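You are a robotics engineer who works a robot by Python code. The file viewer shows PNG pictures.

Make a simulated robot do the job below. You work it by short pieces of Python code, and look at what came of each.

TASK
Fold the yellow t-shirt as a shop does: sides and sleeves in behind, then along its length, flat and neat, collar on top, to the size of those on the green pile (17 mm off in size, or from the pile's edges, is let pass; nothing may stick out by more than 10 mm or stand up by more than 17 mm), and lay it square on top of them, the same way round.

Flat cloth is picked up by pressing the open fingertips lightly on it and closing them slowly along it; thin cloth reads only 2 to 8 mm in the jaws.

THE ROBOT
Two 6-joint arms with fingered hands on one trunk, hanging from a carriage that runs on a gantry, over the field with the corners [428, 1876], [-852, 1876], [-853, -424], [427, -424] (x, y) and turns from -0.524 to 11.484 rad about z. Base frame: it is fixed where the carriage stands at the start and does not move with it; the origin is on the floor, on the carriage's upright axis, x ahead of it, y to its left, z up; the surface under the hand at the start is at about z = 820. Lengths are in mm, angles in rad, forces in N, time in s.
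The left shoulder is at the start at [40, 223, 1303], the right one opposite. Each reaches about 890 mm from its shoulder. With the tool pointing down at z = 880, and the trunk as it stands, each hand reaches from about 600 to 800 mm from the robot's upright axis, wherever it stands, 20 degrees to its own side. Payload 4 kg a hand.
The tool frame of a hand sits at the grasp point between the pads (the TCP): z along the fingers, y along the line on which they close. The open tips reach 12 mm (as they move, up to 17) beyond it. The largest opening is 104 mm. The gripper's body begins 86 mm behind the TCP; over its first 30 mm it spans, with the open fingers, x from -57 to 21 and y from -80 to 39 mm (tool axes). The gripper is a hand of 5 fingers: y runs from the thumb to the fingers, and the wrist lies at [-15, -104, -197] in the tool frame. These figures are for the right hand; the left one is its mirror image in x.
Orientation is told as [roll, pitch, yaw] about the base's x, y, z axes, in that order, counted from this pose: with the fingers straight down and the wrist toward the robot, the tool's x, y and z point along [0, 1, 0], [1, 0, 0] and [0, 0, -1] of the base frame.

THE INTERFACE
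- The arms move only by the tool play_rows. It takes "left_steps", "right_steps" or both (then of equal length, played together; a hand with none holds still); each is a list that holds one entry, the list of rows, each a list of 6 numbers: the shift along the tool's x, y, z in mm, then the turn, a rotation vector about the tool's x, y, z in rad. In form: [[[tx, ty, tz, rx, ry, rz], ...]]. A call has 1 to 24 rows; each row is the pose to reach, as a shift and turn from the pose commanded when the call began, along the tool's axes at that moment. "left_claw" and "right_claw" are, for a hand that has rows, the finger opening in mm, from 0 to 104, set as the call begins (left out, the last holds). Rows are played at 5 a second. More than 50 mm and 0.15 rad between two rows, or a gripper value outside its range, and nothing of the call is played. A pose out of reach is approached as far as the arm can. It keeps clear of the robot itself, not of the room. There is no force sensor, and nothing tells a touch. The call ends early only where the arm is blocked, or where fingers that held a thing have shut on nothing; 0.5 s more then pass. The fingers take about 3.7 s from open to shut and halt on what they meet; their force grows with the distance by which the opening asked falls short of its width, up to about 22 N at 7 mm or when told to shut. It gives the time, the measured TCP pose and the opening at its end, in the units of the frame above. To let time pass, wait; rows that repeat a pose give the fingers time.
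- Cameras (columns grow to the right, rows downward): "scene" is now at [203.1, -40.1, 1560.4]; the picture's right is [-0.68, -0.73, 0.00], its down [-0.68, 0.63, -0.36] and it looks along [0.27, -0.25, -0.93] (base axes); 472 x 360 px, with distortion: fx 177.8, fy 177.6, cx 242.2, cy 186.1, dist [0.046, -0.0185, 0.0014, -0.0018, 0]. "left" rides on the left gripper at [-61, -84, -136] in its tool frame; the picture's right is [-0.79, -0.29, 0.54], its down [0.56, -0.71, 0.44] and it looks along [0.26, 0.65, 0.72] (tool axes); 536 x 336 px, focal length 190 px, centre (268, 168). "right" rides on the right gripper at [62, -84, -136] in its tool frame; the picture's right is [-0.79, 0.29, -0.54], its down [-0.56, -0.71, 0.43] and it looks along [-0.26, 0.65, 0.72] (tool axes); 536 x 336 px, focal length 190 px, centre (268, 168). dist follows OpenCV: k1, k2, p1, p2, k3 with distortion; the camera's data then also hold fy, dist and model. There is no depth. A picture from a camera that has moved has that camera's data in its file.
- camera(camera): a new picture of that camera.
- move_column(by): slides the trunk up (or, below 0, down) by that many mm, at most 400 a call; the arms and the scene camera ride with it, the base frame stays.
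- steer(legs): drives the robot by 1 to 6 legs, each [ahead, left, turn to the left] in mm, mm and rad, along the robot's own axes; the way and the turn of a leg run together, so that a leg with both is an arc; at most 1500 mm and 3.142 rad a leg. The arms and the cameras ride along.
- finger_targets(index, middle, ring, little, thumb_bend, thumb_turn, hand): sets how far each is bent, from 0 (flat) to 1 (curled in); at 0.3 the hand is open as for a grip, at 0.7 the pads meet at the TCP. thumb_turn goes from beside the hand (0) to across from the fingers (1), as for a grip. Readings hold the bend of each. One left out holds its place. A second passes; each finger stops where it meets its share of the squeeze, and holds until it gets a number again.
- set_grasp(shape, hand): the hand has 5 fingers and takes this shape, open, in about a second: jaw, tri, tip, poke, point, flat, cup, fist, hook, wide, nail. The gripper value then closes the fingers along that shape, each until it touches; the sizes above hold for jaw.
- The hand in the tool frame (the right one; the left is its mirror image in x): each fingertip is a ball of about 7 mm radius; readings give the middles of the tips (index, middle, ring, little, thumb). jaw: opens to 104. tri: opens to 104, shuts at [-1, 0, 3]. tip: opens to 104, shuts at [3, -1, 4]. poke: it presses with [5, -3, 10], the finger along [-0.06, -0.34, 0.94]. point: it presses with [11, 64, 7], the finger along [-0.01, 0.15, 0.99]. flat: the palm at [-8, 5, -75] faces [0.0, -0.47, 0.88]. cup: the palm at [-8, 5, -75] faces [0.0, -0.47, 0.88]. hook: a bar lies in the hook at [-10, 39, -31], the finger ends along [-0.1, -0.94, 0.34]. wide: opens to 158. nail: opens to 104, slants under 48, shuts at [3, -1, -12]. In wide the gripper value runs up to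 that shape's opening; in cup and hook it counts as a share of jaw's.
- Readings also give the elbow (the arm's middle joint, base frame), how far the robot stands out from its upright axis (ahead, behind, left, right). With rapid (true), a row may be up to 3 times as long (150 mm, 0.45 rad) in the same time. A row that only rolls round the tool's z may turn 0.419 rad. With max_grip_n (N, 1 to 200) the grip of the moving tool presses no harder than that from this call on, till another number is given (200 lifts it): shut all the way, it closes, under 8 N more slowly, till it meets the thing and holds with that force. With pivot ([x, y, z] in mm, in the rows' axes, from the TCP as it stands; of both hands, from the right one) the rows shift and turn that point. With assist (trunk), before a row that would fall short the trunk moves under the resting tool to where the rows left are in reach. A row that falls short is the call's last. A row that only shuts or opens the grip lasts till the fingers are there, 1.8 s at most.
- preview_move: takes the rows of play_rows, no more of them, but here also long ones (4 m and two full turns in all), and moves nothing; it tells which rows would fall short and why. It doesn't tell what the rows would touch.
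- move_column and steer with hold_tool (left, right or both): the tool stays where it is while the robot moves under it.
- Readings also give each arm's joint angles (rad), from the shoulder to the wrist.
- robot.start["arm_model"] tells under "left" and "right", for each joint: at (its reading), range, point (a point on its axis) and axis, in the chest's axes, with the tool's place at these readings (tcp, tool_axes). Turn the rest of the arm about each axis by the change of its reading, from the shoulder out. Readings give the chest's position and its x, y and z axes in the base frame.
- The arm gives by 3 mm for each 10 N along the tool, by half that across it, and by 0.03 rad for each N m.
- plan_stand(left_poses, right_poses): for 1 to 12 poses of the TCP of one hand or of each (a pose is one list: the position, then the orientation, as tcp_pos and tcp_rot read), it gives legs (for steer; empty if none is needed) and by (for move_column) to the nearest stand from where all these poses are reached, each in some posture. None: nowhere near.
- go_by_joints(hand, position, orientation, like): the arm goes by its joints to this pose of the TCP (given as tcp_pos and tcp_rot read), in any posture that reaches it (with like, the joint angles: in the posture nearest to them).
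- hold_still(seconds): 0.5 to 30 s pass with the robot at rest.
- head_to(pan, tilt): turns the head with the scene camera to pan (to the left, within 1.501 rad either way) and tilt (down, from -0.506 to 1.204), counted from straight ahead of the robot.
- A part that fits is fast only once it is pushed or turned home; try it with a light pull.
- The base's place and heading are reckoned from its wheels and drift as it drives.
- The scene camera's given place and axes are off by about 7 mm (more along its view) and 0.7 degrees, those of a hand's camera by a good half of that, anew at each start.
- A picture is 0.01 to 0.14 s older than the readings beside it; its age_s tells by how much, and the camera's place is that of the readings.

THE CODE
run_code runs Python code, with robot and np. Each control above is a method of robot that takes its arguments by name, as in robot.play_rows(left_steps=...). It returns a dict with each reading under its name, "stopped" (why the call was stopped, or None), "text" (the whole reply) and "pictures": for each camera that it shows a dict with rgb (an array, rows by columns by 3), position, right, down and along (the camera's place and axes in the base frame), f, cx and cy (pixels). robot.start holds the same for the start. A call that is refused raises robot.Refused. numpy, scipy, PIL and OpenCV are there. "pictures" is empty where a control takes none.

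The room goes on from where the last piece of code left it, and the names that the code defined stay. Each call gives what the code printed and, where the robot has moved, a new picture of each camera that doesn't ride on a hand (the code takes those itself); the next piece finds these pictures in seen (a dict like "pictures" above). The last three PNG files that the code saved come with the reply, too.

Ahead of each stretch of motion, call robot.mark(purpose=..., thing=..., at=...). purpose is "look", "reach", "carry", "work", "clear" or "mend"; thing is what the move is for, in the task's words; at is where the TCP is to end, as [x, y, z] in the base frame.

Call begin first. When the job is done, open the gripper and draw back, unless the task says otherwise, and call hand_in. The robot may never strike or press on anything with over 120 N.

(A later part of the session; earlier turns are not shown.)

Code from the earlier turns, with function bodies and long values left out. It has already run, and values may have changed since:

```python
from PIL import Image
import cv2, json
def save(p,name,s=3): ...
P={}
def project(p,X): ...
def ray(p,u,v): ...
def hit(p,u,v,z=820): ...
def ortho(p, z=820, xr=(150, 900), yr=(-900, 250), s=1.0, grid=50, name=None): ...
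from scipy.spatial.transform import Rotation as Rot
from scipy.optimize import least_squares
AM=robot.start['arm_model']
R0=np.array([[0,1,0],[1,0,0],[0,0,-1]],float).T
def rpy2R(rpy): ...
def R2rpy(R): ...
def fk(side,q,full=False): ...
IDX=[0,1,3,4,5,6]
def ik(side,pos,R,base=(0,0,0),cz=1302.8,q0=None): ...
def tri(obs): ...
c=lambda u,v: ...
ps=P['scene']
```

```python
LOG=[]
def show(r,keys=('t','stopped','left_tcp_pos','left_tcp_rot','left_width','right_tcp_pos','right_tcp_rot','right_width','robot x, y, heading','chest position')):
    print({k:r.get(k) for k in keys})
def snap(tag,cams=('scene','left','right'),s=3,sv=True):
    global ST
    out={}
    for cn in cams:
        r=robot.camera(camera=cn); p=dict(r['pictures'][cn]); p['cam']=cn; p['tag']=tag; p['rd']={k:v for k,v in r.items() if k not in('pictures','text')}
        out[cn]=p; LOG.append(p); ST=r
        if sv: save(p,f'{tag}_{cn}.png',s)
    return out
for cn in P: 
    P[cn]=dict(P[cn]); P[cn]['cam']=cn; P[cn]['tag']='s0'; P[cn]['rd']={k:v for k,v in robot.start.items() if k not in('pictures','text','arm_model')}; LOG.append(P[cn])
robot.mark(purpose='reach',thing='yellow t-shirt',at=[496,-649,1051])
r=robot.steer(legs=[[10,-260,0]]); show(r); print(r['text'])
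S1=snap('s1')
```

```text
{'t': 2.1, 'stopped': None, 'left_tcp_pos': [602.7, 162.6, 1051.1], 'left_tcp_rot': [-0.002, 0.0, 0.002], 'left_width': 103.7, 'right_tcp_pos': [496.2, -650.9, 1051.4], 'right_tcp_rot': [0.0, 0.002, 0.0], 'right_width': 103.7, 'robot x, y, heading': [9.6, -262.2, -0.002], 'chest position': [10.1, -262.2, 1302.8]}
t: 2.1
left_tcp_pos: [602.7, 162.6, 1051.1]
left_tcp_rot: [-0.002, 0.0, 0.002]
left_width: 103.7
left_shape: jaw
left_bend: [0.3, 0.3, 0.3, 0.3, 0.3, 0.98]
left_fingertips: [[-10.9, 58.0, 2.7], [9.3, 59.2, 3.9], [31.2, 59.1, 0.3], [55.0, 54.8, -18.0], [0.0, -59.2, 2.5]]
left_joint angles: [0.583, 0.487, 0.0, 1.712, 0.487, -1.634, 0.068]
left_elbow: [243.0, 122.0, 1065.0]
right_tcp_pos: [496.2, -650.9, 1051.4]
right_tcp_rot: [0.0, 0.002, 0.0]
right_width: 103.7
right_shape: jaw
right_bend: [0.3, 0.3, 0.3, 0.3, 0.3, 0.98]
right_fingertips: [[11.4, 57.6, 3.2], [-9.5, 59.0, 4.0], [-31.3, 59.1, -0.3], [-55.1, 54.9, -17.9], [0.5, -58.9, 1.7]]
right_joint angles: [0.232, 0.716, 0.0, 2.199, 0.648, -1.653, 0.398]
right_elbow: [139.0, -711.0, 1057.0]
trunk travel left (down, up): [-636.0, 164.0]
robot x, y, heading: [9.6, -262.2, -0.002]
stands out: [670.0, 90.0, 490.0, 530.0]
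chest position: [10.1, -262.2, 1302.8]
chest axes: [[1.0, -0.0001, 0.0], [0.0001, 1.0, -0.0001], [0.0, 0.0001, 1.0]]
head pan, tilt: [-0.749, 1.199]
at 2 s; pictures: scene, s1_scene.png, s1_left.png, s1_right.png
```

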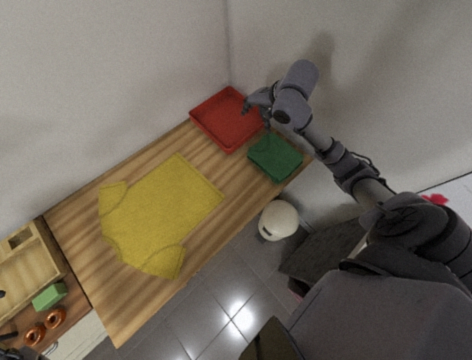

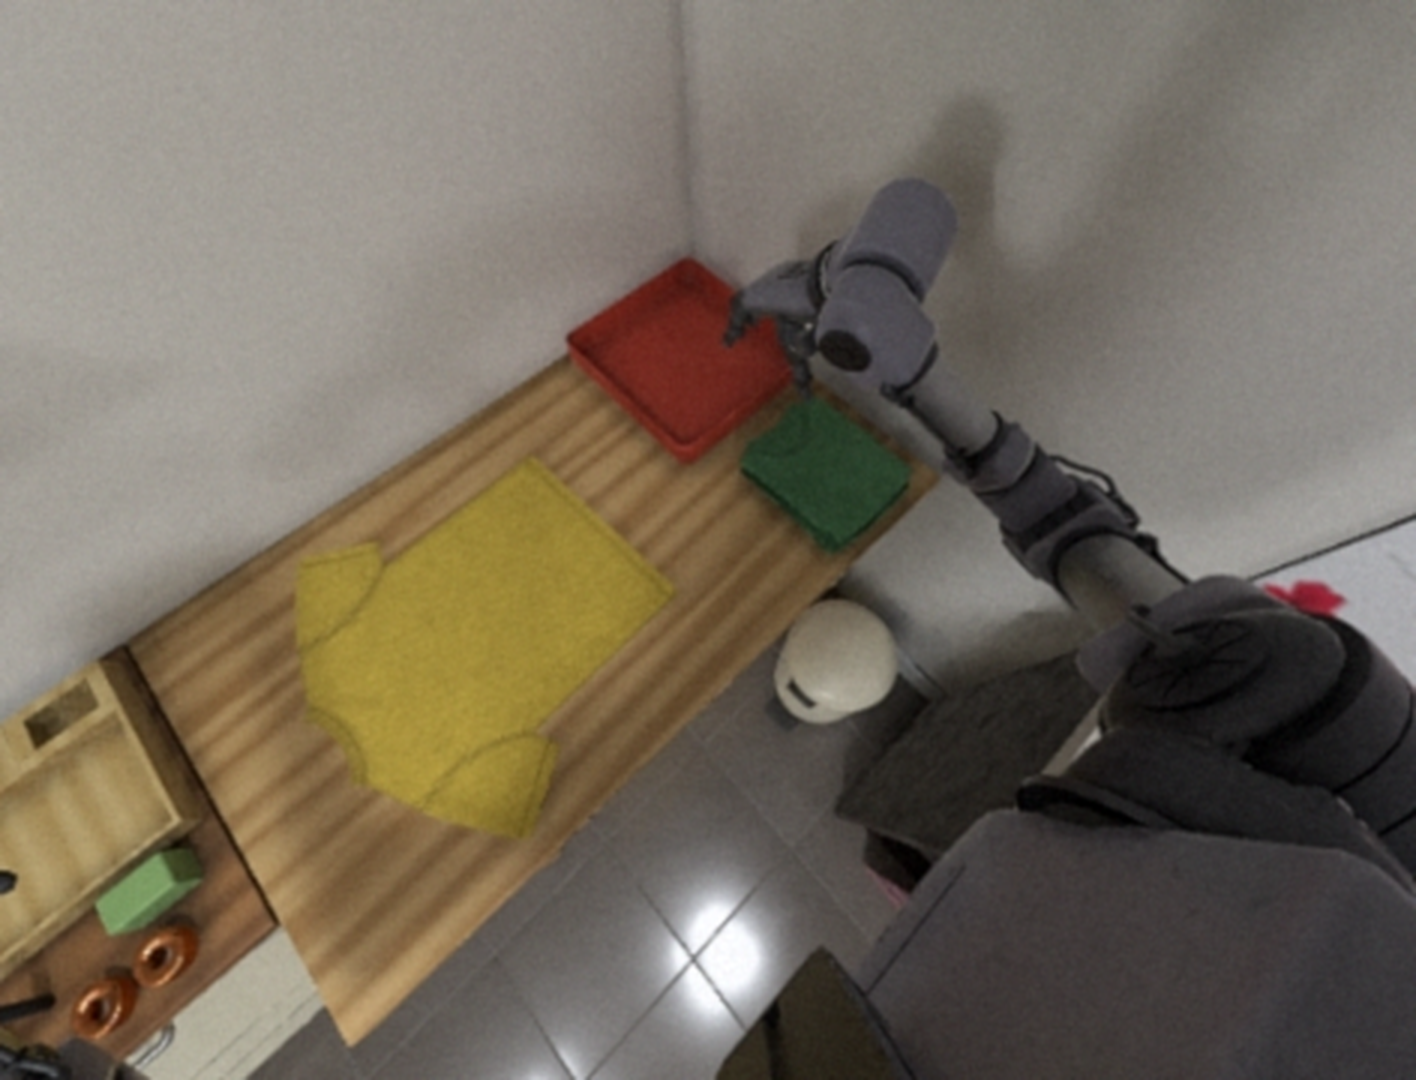

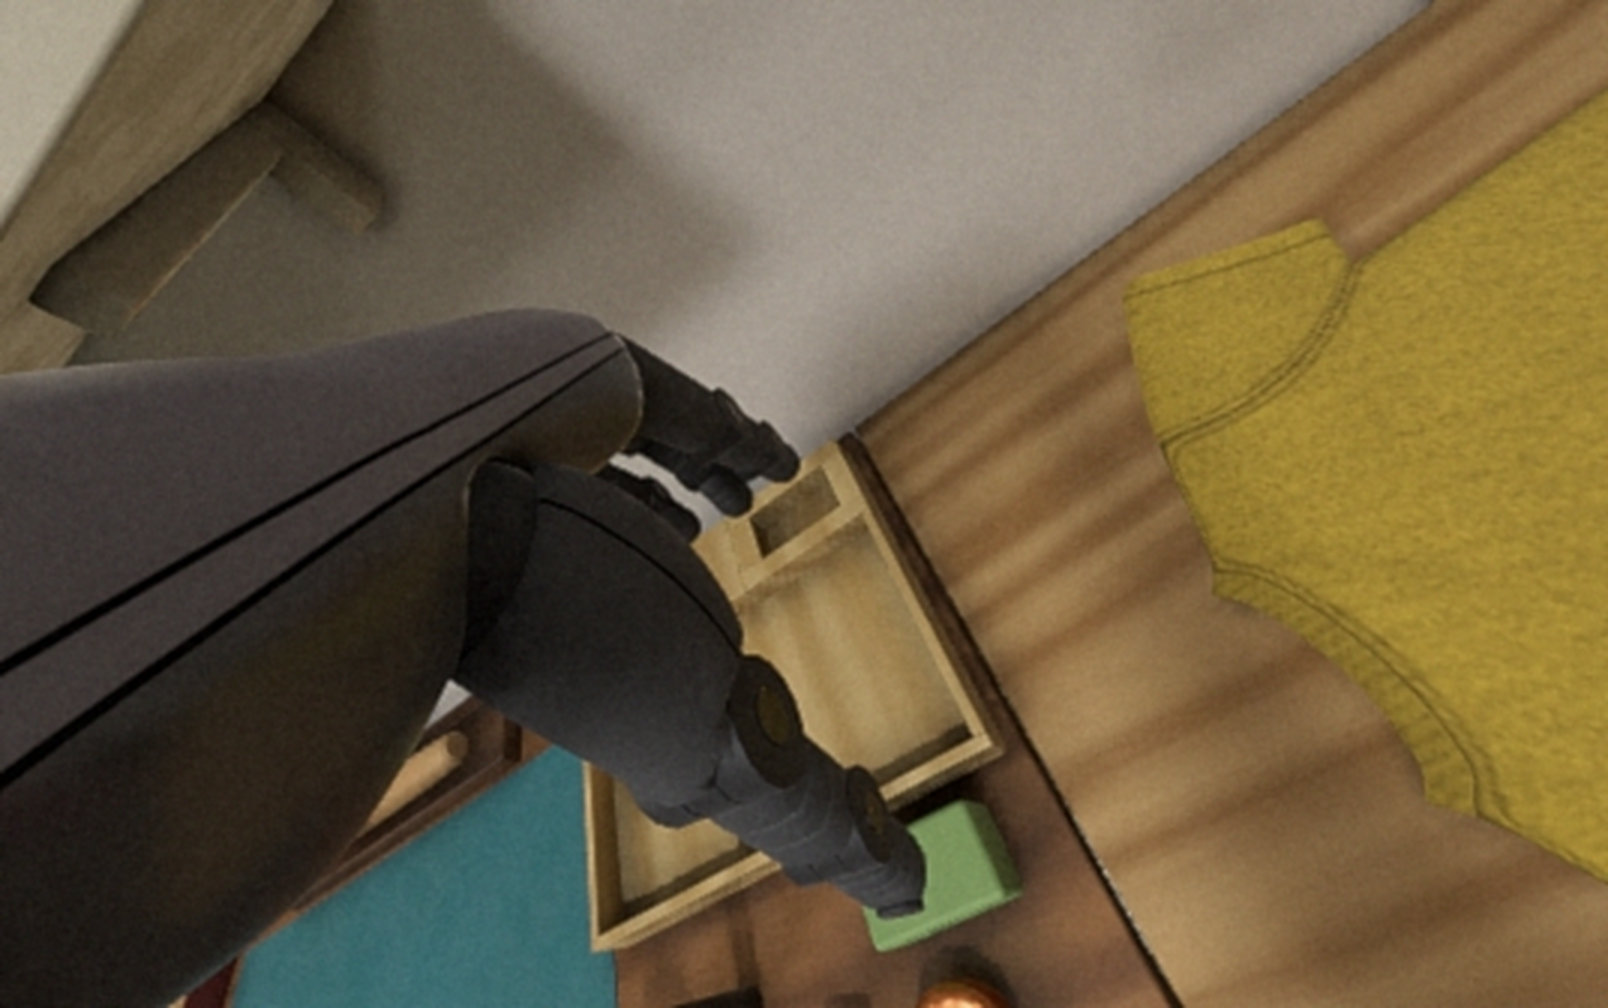

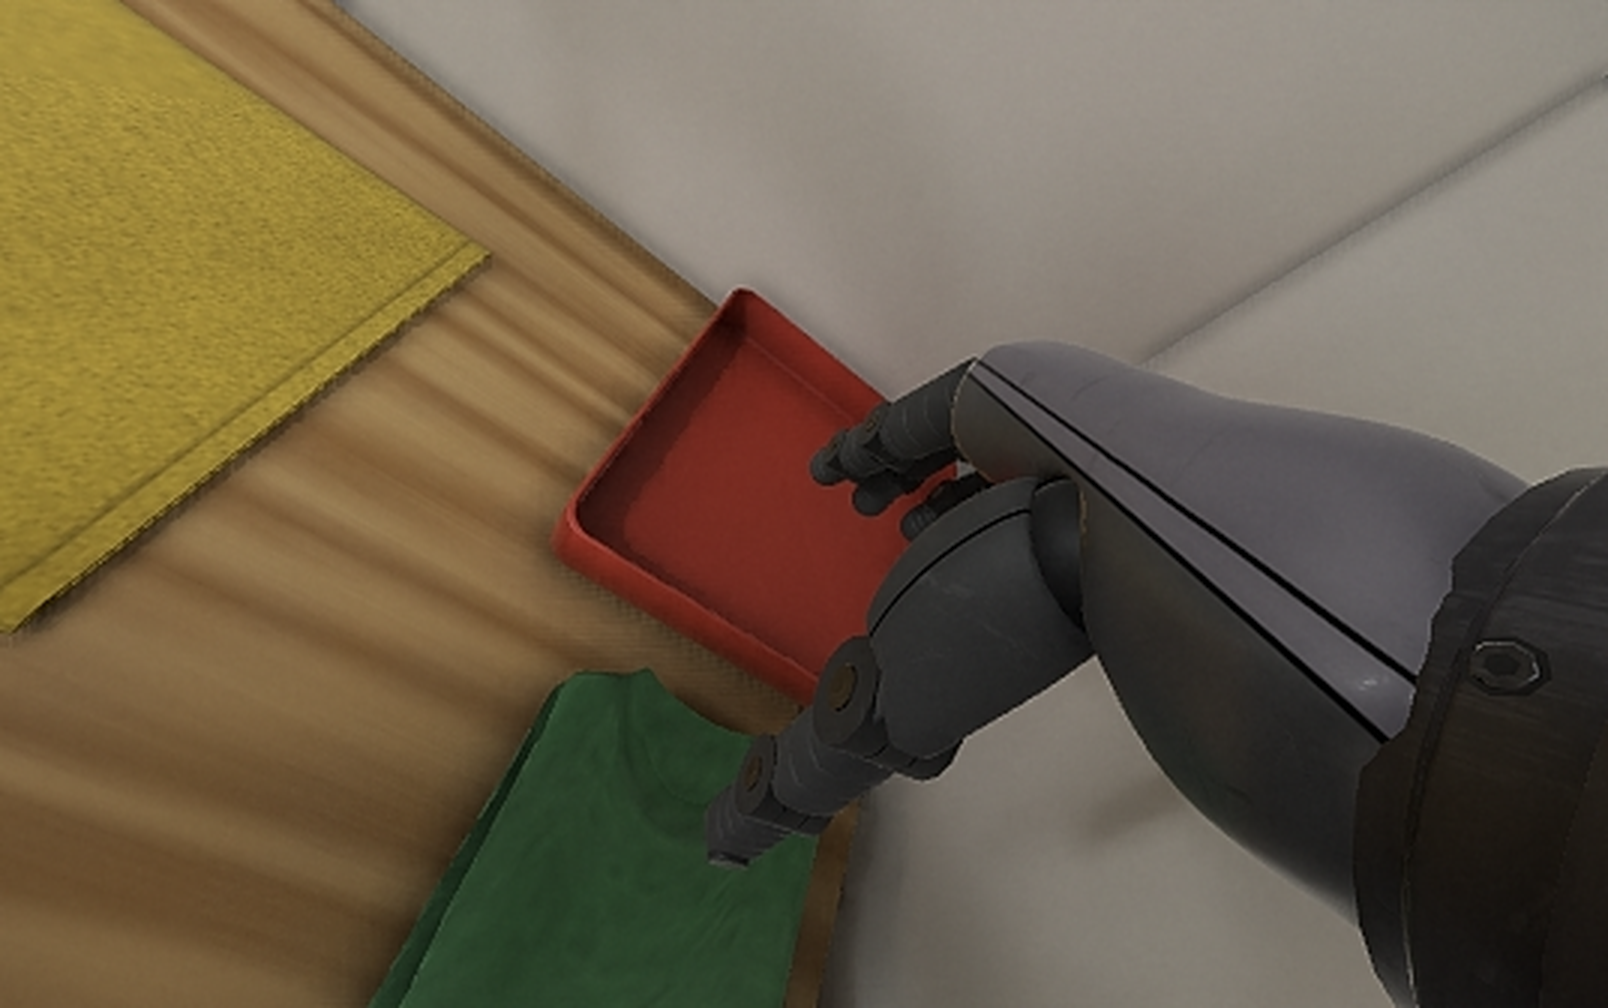

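```python
R0p,R1p=P['right'],S1['right']; L0p,L1p=P['left'],S1['left']; s0,s1=P['scene'],S1['scene']
print('hem far RR',tri([(R0p,*c(768,445)),(R1p,*c(492,258))]))
print('hem far SS',tri([(s0,*c(657,362)),(s1,*c(531,457))]))
print('hem near SS',tri([(s0,*c(797,481)),(s1,*c(677,594))]))
print('sleeve tip far SS',tri([(s0,*c(453,449)),(s1,*c(296,561))]))
print('sleeve tip near SS',tri([(s0,*c(688,679)),(s1,*c(527,838))]))
print('sleeve tip far RL',tri([(R0p,*c(468,140)),(L1p,*c(1124,281))]))
print('sleeve low far RL',tri([(R0p,*c(535,243)),(L1p,*c(1316,217))]))
print('collar far RL',tri([(R0p,*c(32,127)),(L1p,*c(1214,594))]))
print('pile collar L',tri([(R0p,*c(962,831)),(R1p,*c(645,667))]))
print('pile shoulder L',tri([(R0p,*c(927,840)),(R1p,*c(578,673))]))
ortho(R0p,z=850,xr=(280,620),yr=(-880,-540),s=2.5,grid=20,name='a.png')
ortho(R1p,z=850,xr=(280,620),yr=(-880,-540),s=2.5,grid=20,name='b.png')
ortho(s1,z=850,xr=(280,620),yr=(-880,-540),s=2.5,grid=20,name='c.png')
```

```text
hem far RR (array([ 766.55487129, -404.0294343 ,  819.58323999]), [array([-0.2,  0.3]), array([ 0.2, -0.3])])
hem far SS (array([ 748.9733871 , -385.61346718,  842.65698039]), [array([-0.1, -0.1]), array([0.1, 0.1])])
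hem near SS (array([ 436.78517305, -408.30641082,  816.91862706]), [array([0.2, 0.2]), array([-0.2, -0.2])])
sleeve tip far SS (array([835.62240192, -44.16025617, 836.81178743]), [array([0.1, 0.1]), array([-0.2, -0.1])])
sleeve tip near SS (array([320.40369076, -76.3576553 , 835.74191003]), [array([-0.1, -0.1]), array([0.1, 0.1])])
sleeve tip far RL (array([834.74415595, -64.35603908, 834.21758268]), [array([ 0.2, -0.2]), array([0.1, 0.3])])
sleeve low far RL (array([ 784.17302791, -157.9634308 ,  834.93413741]), [array([ 0.5, -0.4]), array([0.3, 0.7])])
collar far RL (array([621.62138233,  33.99046425, 830.42827026]), [array([-1.6,  0.5]), array([-0.6, -1.3])])
pile collar L (array([ 536.76776199, -655.97624208,  848.83760584]), [array([ 0. , -0.1]), array([-0.1,  0.1])])
pile shoulder L (array([ 517.12212525, -624.0354474 ,  849.50649959]), [array([-0.2,  0.7]), array([ 0.5, -0.8])])
at 2 s; pictures: a.png, b.png, c.png
```

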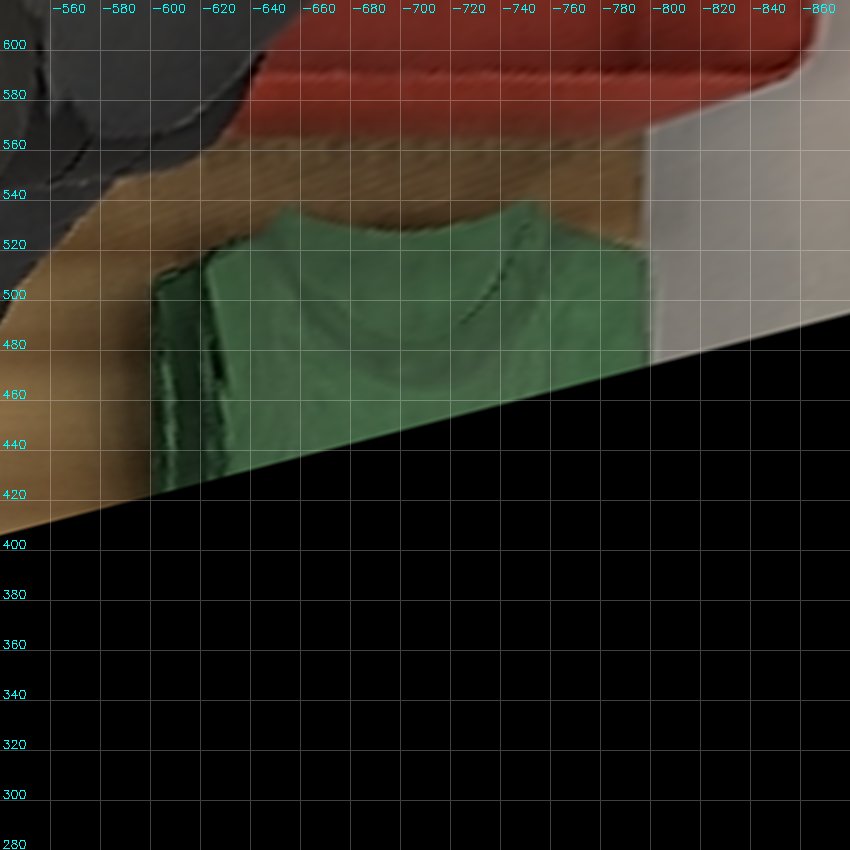

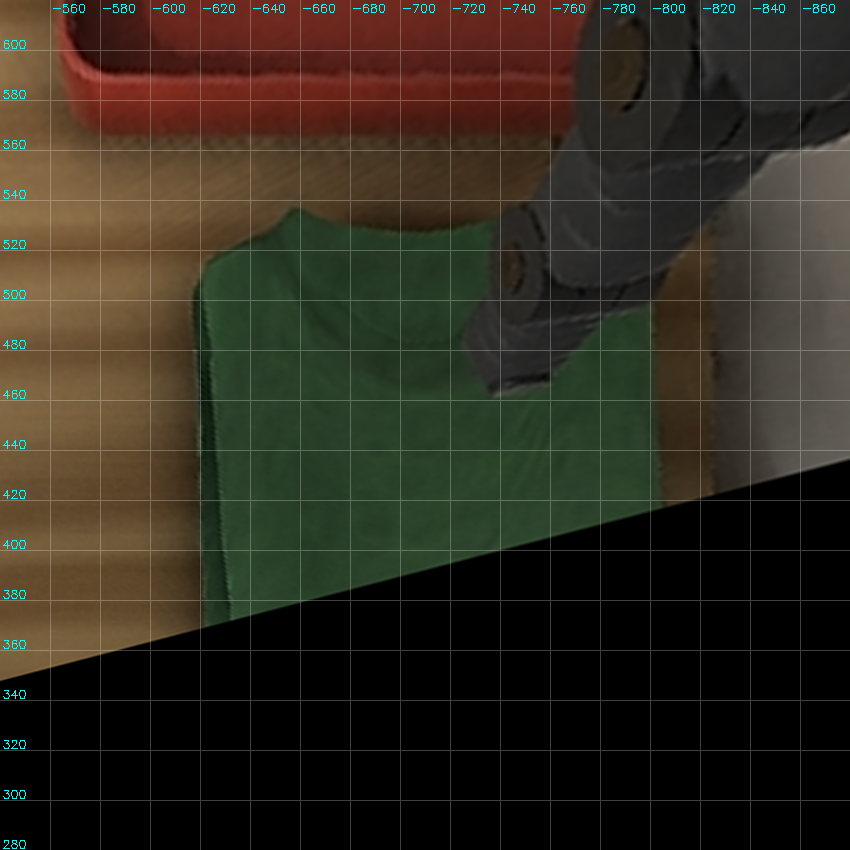

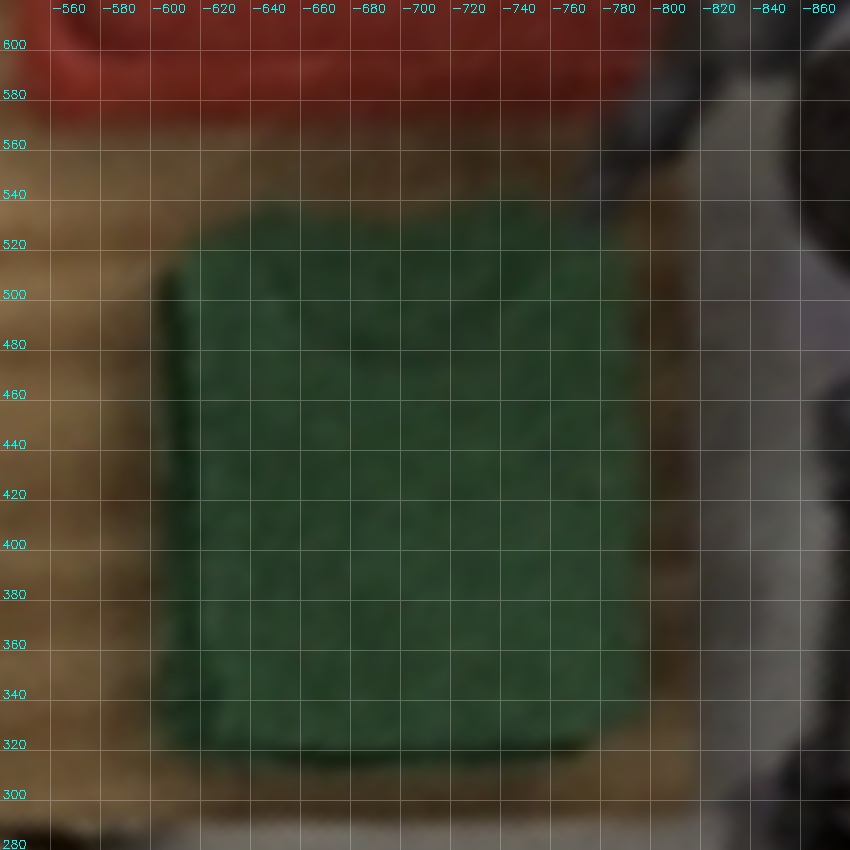

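```python
from scipy.spatial.transform import Slerp
from scipy.interpolate import CubicSpline, PchipInterpolator
CMD={}
def sync(r,sides=('left','right')):
    for s in sides: CMD[s]=(np.array(r[s+'_tcp_pos'],float),rpy2R(r[s+'_tcp_rot']))
sync(ST)
def torows(side,poses):
    p0,Rc=CMD[side]
    return [[float(x) for x in np.r_[Rc.T@(np.asarray(p,float)-p0),Rot.from_matrix(Rc.T@R).as_rotvec()]] for p,R in poses]
def ease(t): return t*t*(3-2*t)*0.6+0.4*t
def path(side,wps,n,start=None,ez=True,ts=None):
    p0,Rc=CMD[side] if start is None else start
    ps=[p0]+[np.asarray(w[0],float) for w in wps]
    Rs=[Rc]+[(rpy2R(w[1]) if np.shape(w[1])==(3,) else w[1]) for w in wps]
    if ts is None:
        d=[0]+[max(np.linalg.norm(ps[i+1]-ps[i]),300*np.linalg.norm(Rot.from_matrix(Rs[i].T@Rs[i+1]).as_rotvec()),1e-3) for i in range(len(wps))]
        ts=np.cumsum(d)/np.sum(d)
    tt=np.arange(1,n+1)/n
    if ez: tt=ease(tt)
    tt=np.clip(tt,0,1); ts=np.array(ts,float); ts[-1]=1
    pp=PchipInterpolator(ts,np.array(ps))(tt)
    RR=Slerp(ts,Rot.from_matrix(np.array(Rs)))(tt).as_matrix()
    return list(zip(pp,RR))
def play(L=None,R=None,lc=None,rc=None,quiet=False,**kw):
    global ST
    a={}
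    if L is not None: a['left_steps']=[torows('left',L)]
    if R is not None: a['right_steps']=[torows('right',R)]
    if lc is not None: a['left_claw']=lc
    if rc is not None: a['right_claw']=rc
    r=robot.play_rows(**a,**kw); ST=r
    if L is not None: CMD['left']=(np.array(L[-1][0],float),L[-1][1])
    if R is not None: CMD['right']=(np.array(R[-1][0],float),R[-1][1])
    if not quiet: rep(r)
    if r['stopped']: print('STOPPED',r['text'])
    return r
def tips(r,s):
    return np.array(r[s+'_tcp_pos'])+np.array(r[s+'_fingertips'])@rpy2R(r[s+'_tcp_rot']).T
def rep(r):
    print('t',r['t'],'stopped',r['stopped'],'chest',r['chest position'])
    for s in('left','right'):
        print(' ',s,r[s+'_tcp_pos'],r[s+'_tcp_rot'],'err',np.round(np.array(r[s+'_tcp_pos'])-CMD[s][0],1),'w',r[s+'_width'],'bend',r[s+'_bend'])
        print('     tips',r[s+'_fingertips'])
def prev(L=None,R=None):
    a={}
    if L is not None: a['left_steps']=[torows('left',L)]
    if R is not None: a['right_steps']=[torows('right',R)]
    r=robot.preview_move(**a); print(r['text'][:900]); return r
def base(): return tuple(ST['robot x, y, heading'])
def chk(side,poses,b=None,cz=None,step=1):
    q=ST[side+'_joint angles']; b=b or base(); cz=cz or ST['chest position'][2]
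    for p,R in poses[::step]:
        q,e,m=ik(side,p,R,b,cz,q); T,RT,pts=fk(side,q,True)
        Rb=Rot.from_euler('z',b[2]).as_matrix(); o=np.array([b[0],b[1],cz])
        print(side,np.round(p),np.round(R2rpy(R),2),'q',np.round(q,2),'e',round(e,1),'m',round(m,2),'elb',np.round(Rb@pts[3]+o),'wr',np.round(Rb@pts[5]+o))
Lp=path('left',[([350,-85,915],[0,0,-0.3])],12)
Rp=path('right',[([455,-400,915],[0,0,0.75])],12)
chk('left',Lp[2::3]);chk('right',Rp[2::3])
prev(Lp,Rp)
```

```text
Traceback (most recent call last):
  File "code7", line 7, in <module>
    sync(ST)
    ~~~~^^^^
  File "code7", line 6, in sync
    for s in sides: CMD[s]=(np.array(r[s+'_tcp_pos'],float),rpy2R(r[s+'_tcp_rot']))
                                     ~^^^^^^^^^^^^^^
KeyError: 'left_tcp_pos'
at 2 s; pictures: none, as the robot has not moved
```

```python
print(ST.keys(), r.keys())
ST=r
RD=lambda r:{k:v for k,v in r.items() if k not in('pictures','text')}
for p in S1.values(): p['rd']=RD(r)
def snap(tag,cams=('scene','left','right'),s=3,sv=True):
    out={}
    for cn in cams:
        rr=robot.camera(camera=cn); p=dict(rr['pictures'][cn]); p['cam']=cn; p['tag']=tag; p['rd']=RD(ST)
        out[cn]=p; LOG.append(p)
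        if sv: save(p,f'{tag}_{cn}.png',s)
    return out
sync(ST)
def torows(side,poses):
    p0,Rc=CMD[side]
    return [[float(x) for x in np.r_[Rc.T@(np.asarray(p,float)-p0),Rot.from_matrix(Rc.T@R).as_rotvec()]] for p,R in poses]
def ease(t): return t*t*(3-2*t)*0.6+0.4*t
def path(side,wps,n,start=None,ez=True,ts=None):
    p0,Rc=CMD[side] if start is None else start
    ps=[p0]+[np.asarray(w[0],float) for w in wps]
    Rs=[Rc]+[(rpy2R(w[1]) if np.shape(w[1])==(3,) else w[1]) for w in wps]
    if ts is None:
        d=[0]+[max(np.linalg.norm(ps[i+1]-ps[i]),300*np.linalg.norm(Rot.from_matrix(Rs[i].T@Rs[i+1]).as_rotvec()),1e-3) for i in range(len(wps))]
        ts=np.cumsum(d)/np.sum(d)
    tt=np.arange(1,n+1)/n
    if ez: tt=ease(tt)
    tt=np.clip(tt,0,1); ts=np.array(ts,float); ts[-1]=1
    pp=PchipInterpolator(ts,np.array(ps))(tt)
    RR=Slerp(ts,Rot.from_matrix(np.array(Rs)))(tt).as_matrix()
    return list(zip(pp,RR))
def play(L=None,R=None,lc=None,rc=None,quiet=False,**kw):
    global ST
    a={}
    if L is not None: a['left_steps']=[torows('left',L)]
    if R is not None: a['right_steps']=[torows('right',R)]
    if lc is not None: a['left_claw']=lc
    if rc is not None: a['right_claw']=rc
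    r=robot.play_rows(**a,**kw); ST=r
    if L is not None: CMD['left']=(np.array(L[-1][0],float),L[-1][1])
    if R is not None: CMD['right']=(np.array(R[-1][0],float),R[-1][1])
    if not quiet: rep(r)
    if r['stopped']: print('STOPPED',r['text'])
    return r
def tips(r,s):
    return np.array(r[s+'_tcp_pos'])+np.array(r[s+'_fingertips'])@rpy2R(r[s+'_tcp_rot']).T
def rep(r):
    print('t',r['t'],'stopped',r['stopped'],'chest',r['chest position'])
    for s in('left','right'):
        print(' ',s,r[s+'_tcp_pos'],r[s+'_tcp_rot'],'err',np.round(np.array(r[s+'_tcp_pos'])-CMD[s][0],1),'w',r[s+'_width'],'bend',r[s+'_bend'])
        print('     tips',r[s+'_fingertips'])
def prev(L=None,R=None):
    a={}
    if L is not None: a['left_steps']=[torows('left',L)]
    if R is not None: a['right_steps']=[torows('right',R)]
    r=robot.preview_move(**a); print(r['text'][:900]); return r
def base(): return tuple(ST['robot x, y, heading'])
def chk(side,poses,b=None,cz=None,step=1):
    q=ST[side+'_joint angles']; b=b or base(); cz=cz or ST['chest position'][2]
    for p,R in poses[::step]:
        q,e,m=ik(side,p,R,b,cz,q); T,RT,pts=fk(side,q,True)
        Rb=Rot.from_euler('z',b[2]).as_matrix(); o=np.array([b[0],b[1],cz])
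        print(side,np.round(p),np.round(R2rpy(R),2),'q',np.round(q,2),'e',round(e,1),'m',round(m,2),'elb',np.round(Rb@pts[3]+o),'wr',np.round(Rb@pts[5]+o))
Lp=path('left',[([350,-85,915],[0,0,-0.3])],12)
Rp=path('right',[([455,-400,915],[0,0,0.75])],12)
chk('left',Lp[2::3]);chk('right',Rp[2::3])
_=prev(Lp,Rp)
```

```text
dict_keys(['stopped', 'text', 'taken', 'pictures']) dict_keys(['stopped', 'text', 't', 'left_tcp_pos', 'left_tcp_rot', 'left_width', 'left_shape', 'left_bend', 'left_fingertips', 'left_joint angles', 'left_elbow', 'right_tcp_pos', 'right_tcp_rot', 'right_width', 'right_shape', 'right_bend', 'right_fingertips', 'right_joint angles', 'right_elbow', 'trunk travel left (down, up)', 'robot x, y, heading', 'stands out', 'chest position', 'chest axes', 'head pan, tilt', 'pictures'])
left [ 554.  115. 1025.] [-0.   -0.   -0.06] q [ 0.39  0.46  0.    1.96  0.48 -1.66  0.13] e 0.0 m 0.35 elb [ 196.  115. 1030.] wr [ 450.  136. 1222.]
left [476.  39. 983.] [-0.   -0.   -0.15] q [ 0.15  0.28  0.    2.24  0.33 -1.71  0.07] e 0.0 m 0.27 elb [128.  55. 980.] wr [ 375.   69. 1180.]
left [399. -37. 941.] [-0.   -0.   -0.24] q [-0.07 -0.14  0.    2.4   0.04 -1.7  -0.28] e 0.0 m 0.11 elb [ 55. -88. 961.] wr [ 301.    3. 1139.]
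left [350. -85. 915.] [ 0.   0.  -0.3] q [-0.24 -0.4   0.    2.45 -0.06 -1.61 -0.54] e 6.8 m 0.0 elb [   3. -174.  988.] wr [ 257.  -30. 1111.]
right [ 488. -602. 1025.] [0.   0.   0.15] q [ 0.22  0.51  0.    2.23  0.55 -1.71  0.2 ] e 0.0 m 0.28 elb [ 144. -654. 1016.] wr [ 387. -632. 1222.]
right [ 476. -525.  983.] [0.   0.   0.38] q [ 0.19  0.18  0.    2.24  0.39 -1.77 -0.14] e 0.0 m 0.23 elb [ 142. -547.  976.] wr [ 384. -578. 1181.]
right [ 463. -449.  941.] [0.  0.  0.6] q [ 0.14 -0.13  0.    2.18  0.24 -1.78 -0.51] e 0.0 m 0.23 elb [ 128. -442.  969.] wr [ 386. -520. 1139.]
right [ 455. -400.  915.] [0.   0.   0.75] q [ 0.11 -0.29  0.    2.11  0.15 -1.75 -0.72] e 0.0 m 0.11 elb [ 117. -387.  979.] wr [ 389. -482. 1112.]
left hand would fall short: row 10, 11, 12 (row 10: the arm would meet the robot's body; short by 20.0 mm and 0.017 rad; the last pose is in reach with the trunk moved by -50.0 mm; with assist the robot looks for a place from which the rows are in reach)
right hand would fall short: row 11, 12 (row 11: the arm would meet the robot's body; short by 19.0 mm and 0.052 rad; another posture of the arm reaches the last pose; with assist the robot looks for a place from which the rows are in reach)
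left fingertips at the last pose, as now bent (base frame): [[402.0, -112.0, 912.0], [409.0, -92.0, 911.0], [415.0, -72.0, 915.0], [419.0, -48.0, 933.0], [293.0, -67.0, 913.0]]
right fingertips at the last pose, as now bent (base frame): [[490.0, -352.0, 912.0], [505.0, -367.0, 911.0], [520.0, -382.0, 915.0], [533.0, -403.0, 933.0], [412.0, -440.0, 913.0]]
at 2 s; pictures: scene
```

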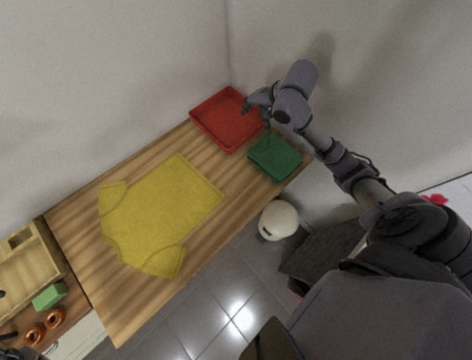

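```python
def remap(poses,b,cz):
    b0=base(); cz0=ST['chest position'][2]
    Rb=Rot.from_euler('z',b[2]).as_matrix(); Rb0=Rot.from_euler('z',b0[2]).as_matrix()
    M=Rb0@Rb.T
    return [(M@(np.asarray(p,float)-[b[0],b[1],cz])+[b0[0],b0[1],cz0],M@(rpy2R(R) if np.shape(R)==(3,) else R)) for p,R in poses]
def feas(L=None,R=None,b=None,cz=None,n=400):
    b=b or base(); cz=cz or ST['chest position'][2]
    a={}
    if L is not None: a['left_steps']=[torows('left',remap(L,b,cz))]
    if R is not None: a['right_steps']=[torows('right',remap(R,b,cz))]
    r=robot.preview_move(**a)
    return ' | '.join(l[:n] for l in r['text'].split('\n') if 'fingertips' not in l)
for cz in (1303,1360):
  for yl,yr in ((-0.6,0.8),(-0.8,1.0)):
    L=[([350,-85,900],[0,0,yl]),([345,-85,828],[0,0,yl]),([400,-83,900],[0,0,yl]),([490,-80,940],[0,0.1,yl]),([580,-75,900],[0,0.2,yl]),([640,-70,840],[0,0.3,yl])]
    R=[([455,-400,900],[0,0,yr]),([455,-400,828],[0,0,yr]),([470,-400,860],[0,0,yr]),([510,-400,880],[0,0.1,yr]),([545,-400,860],[0,0.2,yr]),([565,-400,840],[0,0.3,yr])]
    print(cz,yl,yr,feas(L,R,cz=cz,n=170))
```

```text
1303 -0.6 0.8 left hand would fall short: row 1, 2 (row 1: the arm would meet the robot's body; short by 14.0 mm and 0.017 rad; another posture of the arm reaches the last pose; with a | right hand would fall short: row 1, 2, 3, 4, 5, 6 (row 1: the arm would meet the robot's body; short by 23.0 mm and 0.07 rad; another posture of the arm reaches the last 
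1303 -0.8 1.0 right hand would fall short: row 4, 5, 6 (row 4: the arm would meet the robot's body; short by 8.0 mm and 0.017 rad; another posture of the arm reaches the last pose; wit
1360 -0.6 0.8 right hand would fall short: row 1, 4, 5, 6 (row 1: the arm would meet the robot's body; short by 12.0 mm and 0.035 rad; another posture of the arm reaches the last pose;
1360 -0.8 1.0 every row is in reach
at 2 s; pictures: scene
```

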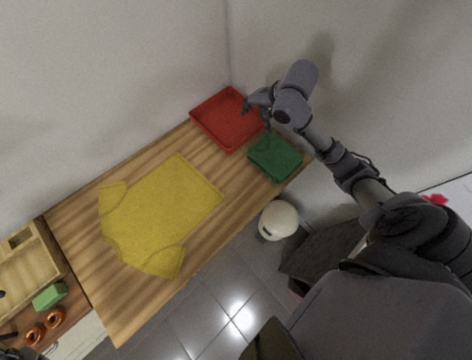

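```python
for cz in (1303,1380):
  for x,z in ((350,828),(455,828),(560,870),(650,840)):
    ys=np.arange(-520,-300,10.)
    R=[([x,y,z],[0,0,0.7]) for y in ys]
    txt=feas(None,R,cz=cz,n=400)
    import re
    m=re.search(r'row (\d+)',txt)
    if m:
        i=int(m.group(1))-2
        q,e,mm=ik('right',R[i][0],rpy2R(R[i][1]),base(),cz)
        print(cz,x,z,'last ok y',ys[i],np.round(q,2),txt[txt.find('('):][:70])
    else: print(cz,x,txt)
```

```text
1303 350 828 last ok y -430.0 [-0.3  -0.19  0.    2.24  0.27 -1.47 -0.77] (row 11: the arm would meet the robot's body; short by 10.0 mm and 0.0
1303 455 828 last ok y -410.0 [ 0.01 -0.21  0.    1.94  0.22 -1.46 -0.72] (row 13: the arm would meet the robot's body; short by 12.0 mm and 0.0
1303 560 870 last ok y -400.0 [ 0.33 -0.19  0.    1.66  0.21 -1.48 -0.65] (row 14: the arm would meet the robot's body; short by 5.0 mm and 0.0 
1303 650 every row is in reach
1380 350 828 last ok y -420.0 [-0.32 -0.18  0.    2.01  0.29 -1.22 -0.84] (row 12: the arm would meet the robot's body; short by 6.0 mm and 0.0 
1380 455 828 last ok y -400.0 [-0.02 -0.2   0.    1.72  0.24 -1.22 -0.78] (row 14: the arm would meet the robot's body; short by 7.0 mm and 0.0 
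1380 560 870 last ok y -390.0 [ 0.29 -0.18  0.    1.46  0.23 -1.25 -0.71] (row 15: the arm would meet the robot's body; short by 5.0 mm and 0.0 
1380 650 every row is in reach
at 2 s; pictures: scene
```

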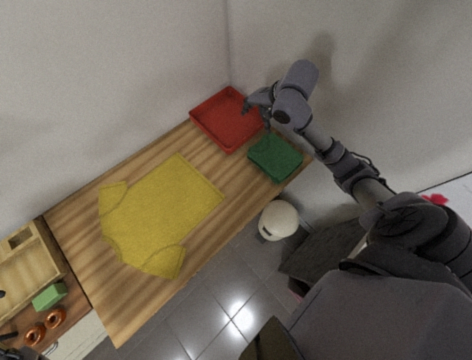

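```python
for s in('left','right'): AM[s]['range'][1][0]=-0.19
L=[([352,-90,900],[0,0,-0.7]),([345,-90,828],[0,0,-0.7]),([400,-85,900],[0,0,-0.7]),([490,-80,940],[0,0.1,-0.6]),([580,-75,900],[0,0.15,-0.45]),([640,-70,840],[0,0.2,-0.3])]
R=[([452,-402,900],[0,0,1.0]),([452,-402,828],[0,0,1.0]),([470,-400,860],[0.1,0,1.0]),([510,-400,880],[0.2,0.1,0.8]),([545,-400,860],[0.3,0.15,0.6]),([565,-400,840],[0.35,0.2,0.4])]
print(feas(L,R,cz=1363))
chk('left',[(p,rpy2R(o)) for p,o in L],cz=1363);chk('right',[(p,rpy2R(o)) for p,o in R],cz=1363)
```

```text
every row is in reach
left [352 -90 900] [ 0.   0.  -0.7] q [-0.29 -0.17  0.    2.27  0.28 -1.5  -0.74] e 0.0 m 0.02 elb [ -17.  -97. 1029.] wr [ 282.  -11. 1097.]
left [345 -90 828] [ 0.   0.  -0.7] q [-0.34 -0.13  0.    2.08  0.33 -1.27 -0.79] e 0.0 m 0.06 elb [ -35.  -83. 1031.] wr [ 275.  -11. 1025.]
left [400 -85 900] [ 0.   0.  -0.7] q [-0.15 -0.12  0.    2.15  0.3  -1.51 -0.69] e 0.0 m 0.07 elb [  30.  -80. 1021.] wr [ 330.   -6. 1097.]
left [490 -80 940] [ 0.   0.1 -0.6] q [ 0.18 -0.15  0.    1.92  0.15 -1.65 -0.56] e 0.0 m 0.04 elb [ 141.  -91. 1034.] wr [ 429.  -20. 1147.]
left [580 -75 900] [-0.    0.15 -0.45] q [ 0.4  -0.12  0.    1.47  0.08 -1.42 -0.42] e 0.0 m 0.07 elb [ 211.  -82. 1061.] wr [ 520.  -29. 1111.]
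left [640 -70 840] [ 0.   0.2 -0.3] q [ 0.62 -0.11  0.    0.91  0.03 -1.1  -0.26] e 0.0 m 0.08 elb [ 273.  -76. 1102.] wr [ 584.  -37. 1054.]
right [ 452 -402  900] [0. 0. 1.] q [ 0.07 -0.16  0.    1.93  0.38 -1.64 -0.92] e 0.0 m 0.03 elb [ 105. -431. 1027.] wr [ 408. -498. 1097.]
right [ 452 -402  828] [0. 0. 1.] q [ 0.04 -0.13  0.    1.73  0.41 -1.43 -1.01] e 0.0 m 0.06 elb [  94. -441. 1023.] wr [ 408. -498. 1025.]
right [ 470 -400  860] [0.1 0.  1. ] q [ 0.15 -0.1   0.    1.71  0.49 -1.56 -0.9 ] e 0.0 m 0.09 elb [ 129. -452. 1029.] wr [ 443. -507. 1055.]
right [ 510 -400  880] [0.2 0.1 0.8] q [ 0.29 -0.11  0.    1.58  0.39 -1.59 -0.64] e 0.0 m 0.08 elb [ 177. -446. 1045.] wr [ 490. -498. 1080.]
right [ 545 -400  860] [0.3  0.15 0.6 ] q [ 0.39 -0.09  0.    1.37  0.4  -1.46 -0.44] e 0.0 m 0.1 elb [ 208. -455. 1058.] wr [ 523. -503. 1058.]
right [ 565 -400  840] [0.35 0.2  0.4 ] q [ 0.44 -0.09  0.    1.23  0.36 -1.34 -0.26] e 0.0 m 0.1 elb [ 221. -456. 1065.] wr [ 536. -501. 1037.]
at 2 s; pictures: scene
```

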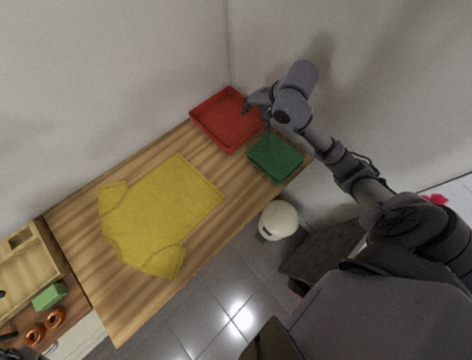

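```python
robot.mark(purpose='reach',thing='yellow t-shirt (near sleeve and hem corner)',at=[350,-88,890])
r=robot.move_column(by=60); ST=r; sync(r); rep(r)
S2=snap('s2',sv=False)
Lp=path('left',[([450,0,990],[0,0,-0.45]),([352,-88,890],[0,0,-0.7])],13)
Rp=path('right',[([470,-500,990],[0,0,0.65]),([452,-403,890],[0,0,1.0])],13)
print(feas(Lp,Rp))
r=play(Lp,Rp,lc=38,rc=38)
S3=snap('s3')
```

```text
t 3.4 stopped None chest [10.2, -262.7, 1362.7]
  left [602.6, 162.0, 1110.8] [0.0, 0.002, 0.002] err [0. 0. 0.] w 103.7 bend [0.3, 0.3, 0.3, 0.3, 0.3, 0.98]
     tips [[-10.9, 58.0, 2.7], [9.3, 59.2, 3.9], [31.2, 59.1, 0.3], [55.0, 54.8, -18.0], [0.0, -59.2, 2.5]]
  right [496.2, -651.4, 1110.8] [0.0, 0.002, 0.0] err [0. 0. 0.] w 103.7 bend [0.3, 0.3, 0.3, 0.3, 0.3, 0.98]
     tips [[11.4, 57.6, 3.2], [-9.5, 59.0, 4.0], [-31.3, 59.1, -0.3], [-55.1, 54.9, -17.9], [0.5, -58.9, 1.7]]
every row is in reach
t 7.1 stopped None chest [10.2, -262.5, 1362.7]
  left [352.2, -86.9, 890.3] [-0.002, -0.003, -0.702] err [0.2 1.1 0.3] w 38.6 bend [0.56, 0.56, 0.56, 0.56, 0.55, 1.0]
     tips [[-8.8, 26.3, 3.8], [9.8, 25.7, 3.7], [28.0, 26.2, -0.4], [49.3, 27.4, -12.1], [-0.6, -28.5, 2.7]]
  right [452.4, -402.8, 890.4] [-0.002, 0.003, 1.0] err [0.4 0.2 0.4] w 38.2 bend [0.55, 0.56, 0.55, 0.55, 0.55, 1.0]
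     tips [[7.8, 25.4, 4.1], [-9.8, 25.8, 4.0], [-28.3, 27.1, 0.4], [-49.1, 26.9, -11.6], [0.5, -27.0, 3.3]]
at 7 s; pictures: scene, s3_scene.png, s3_left.png, s3_right.png
```

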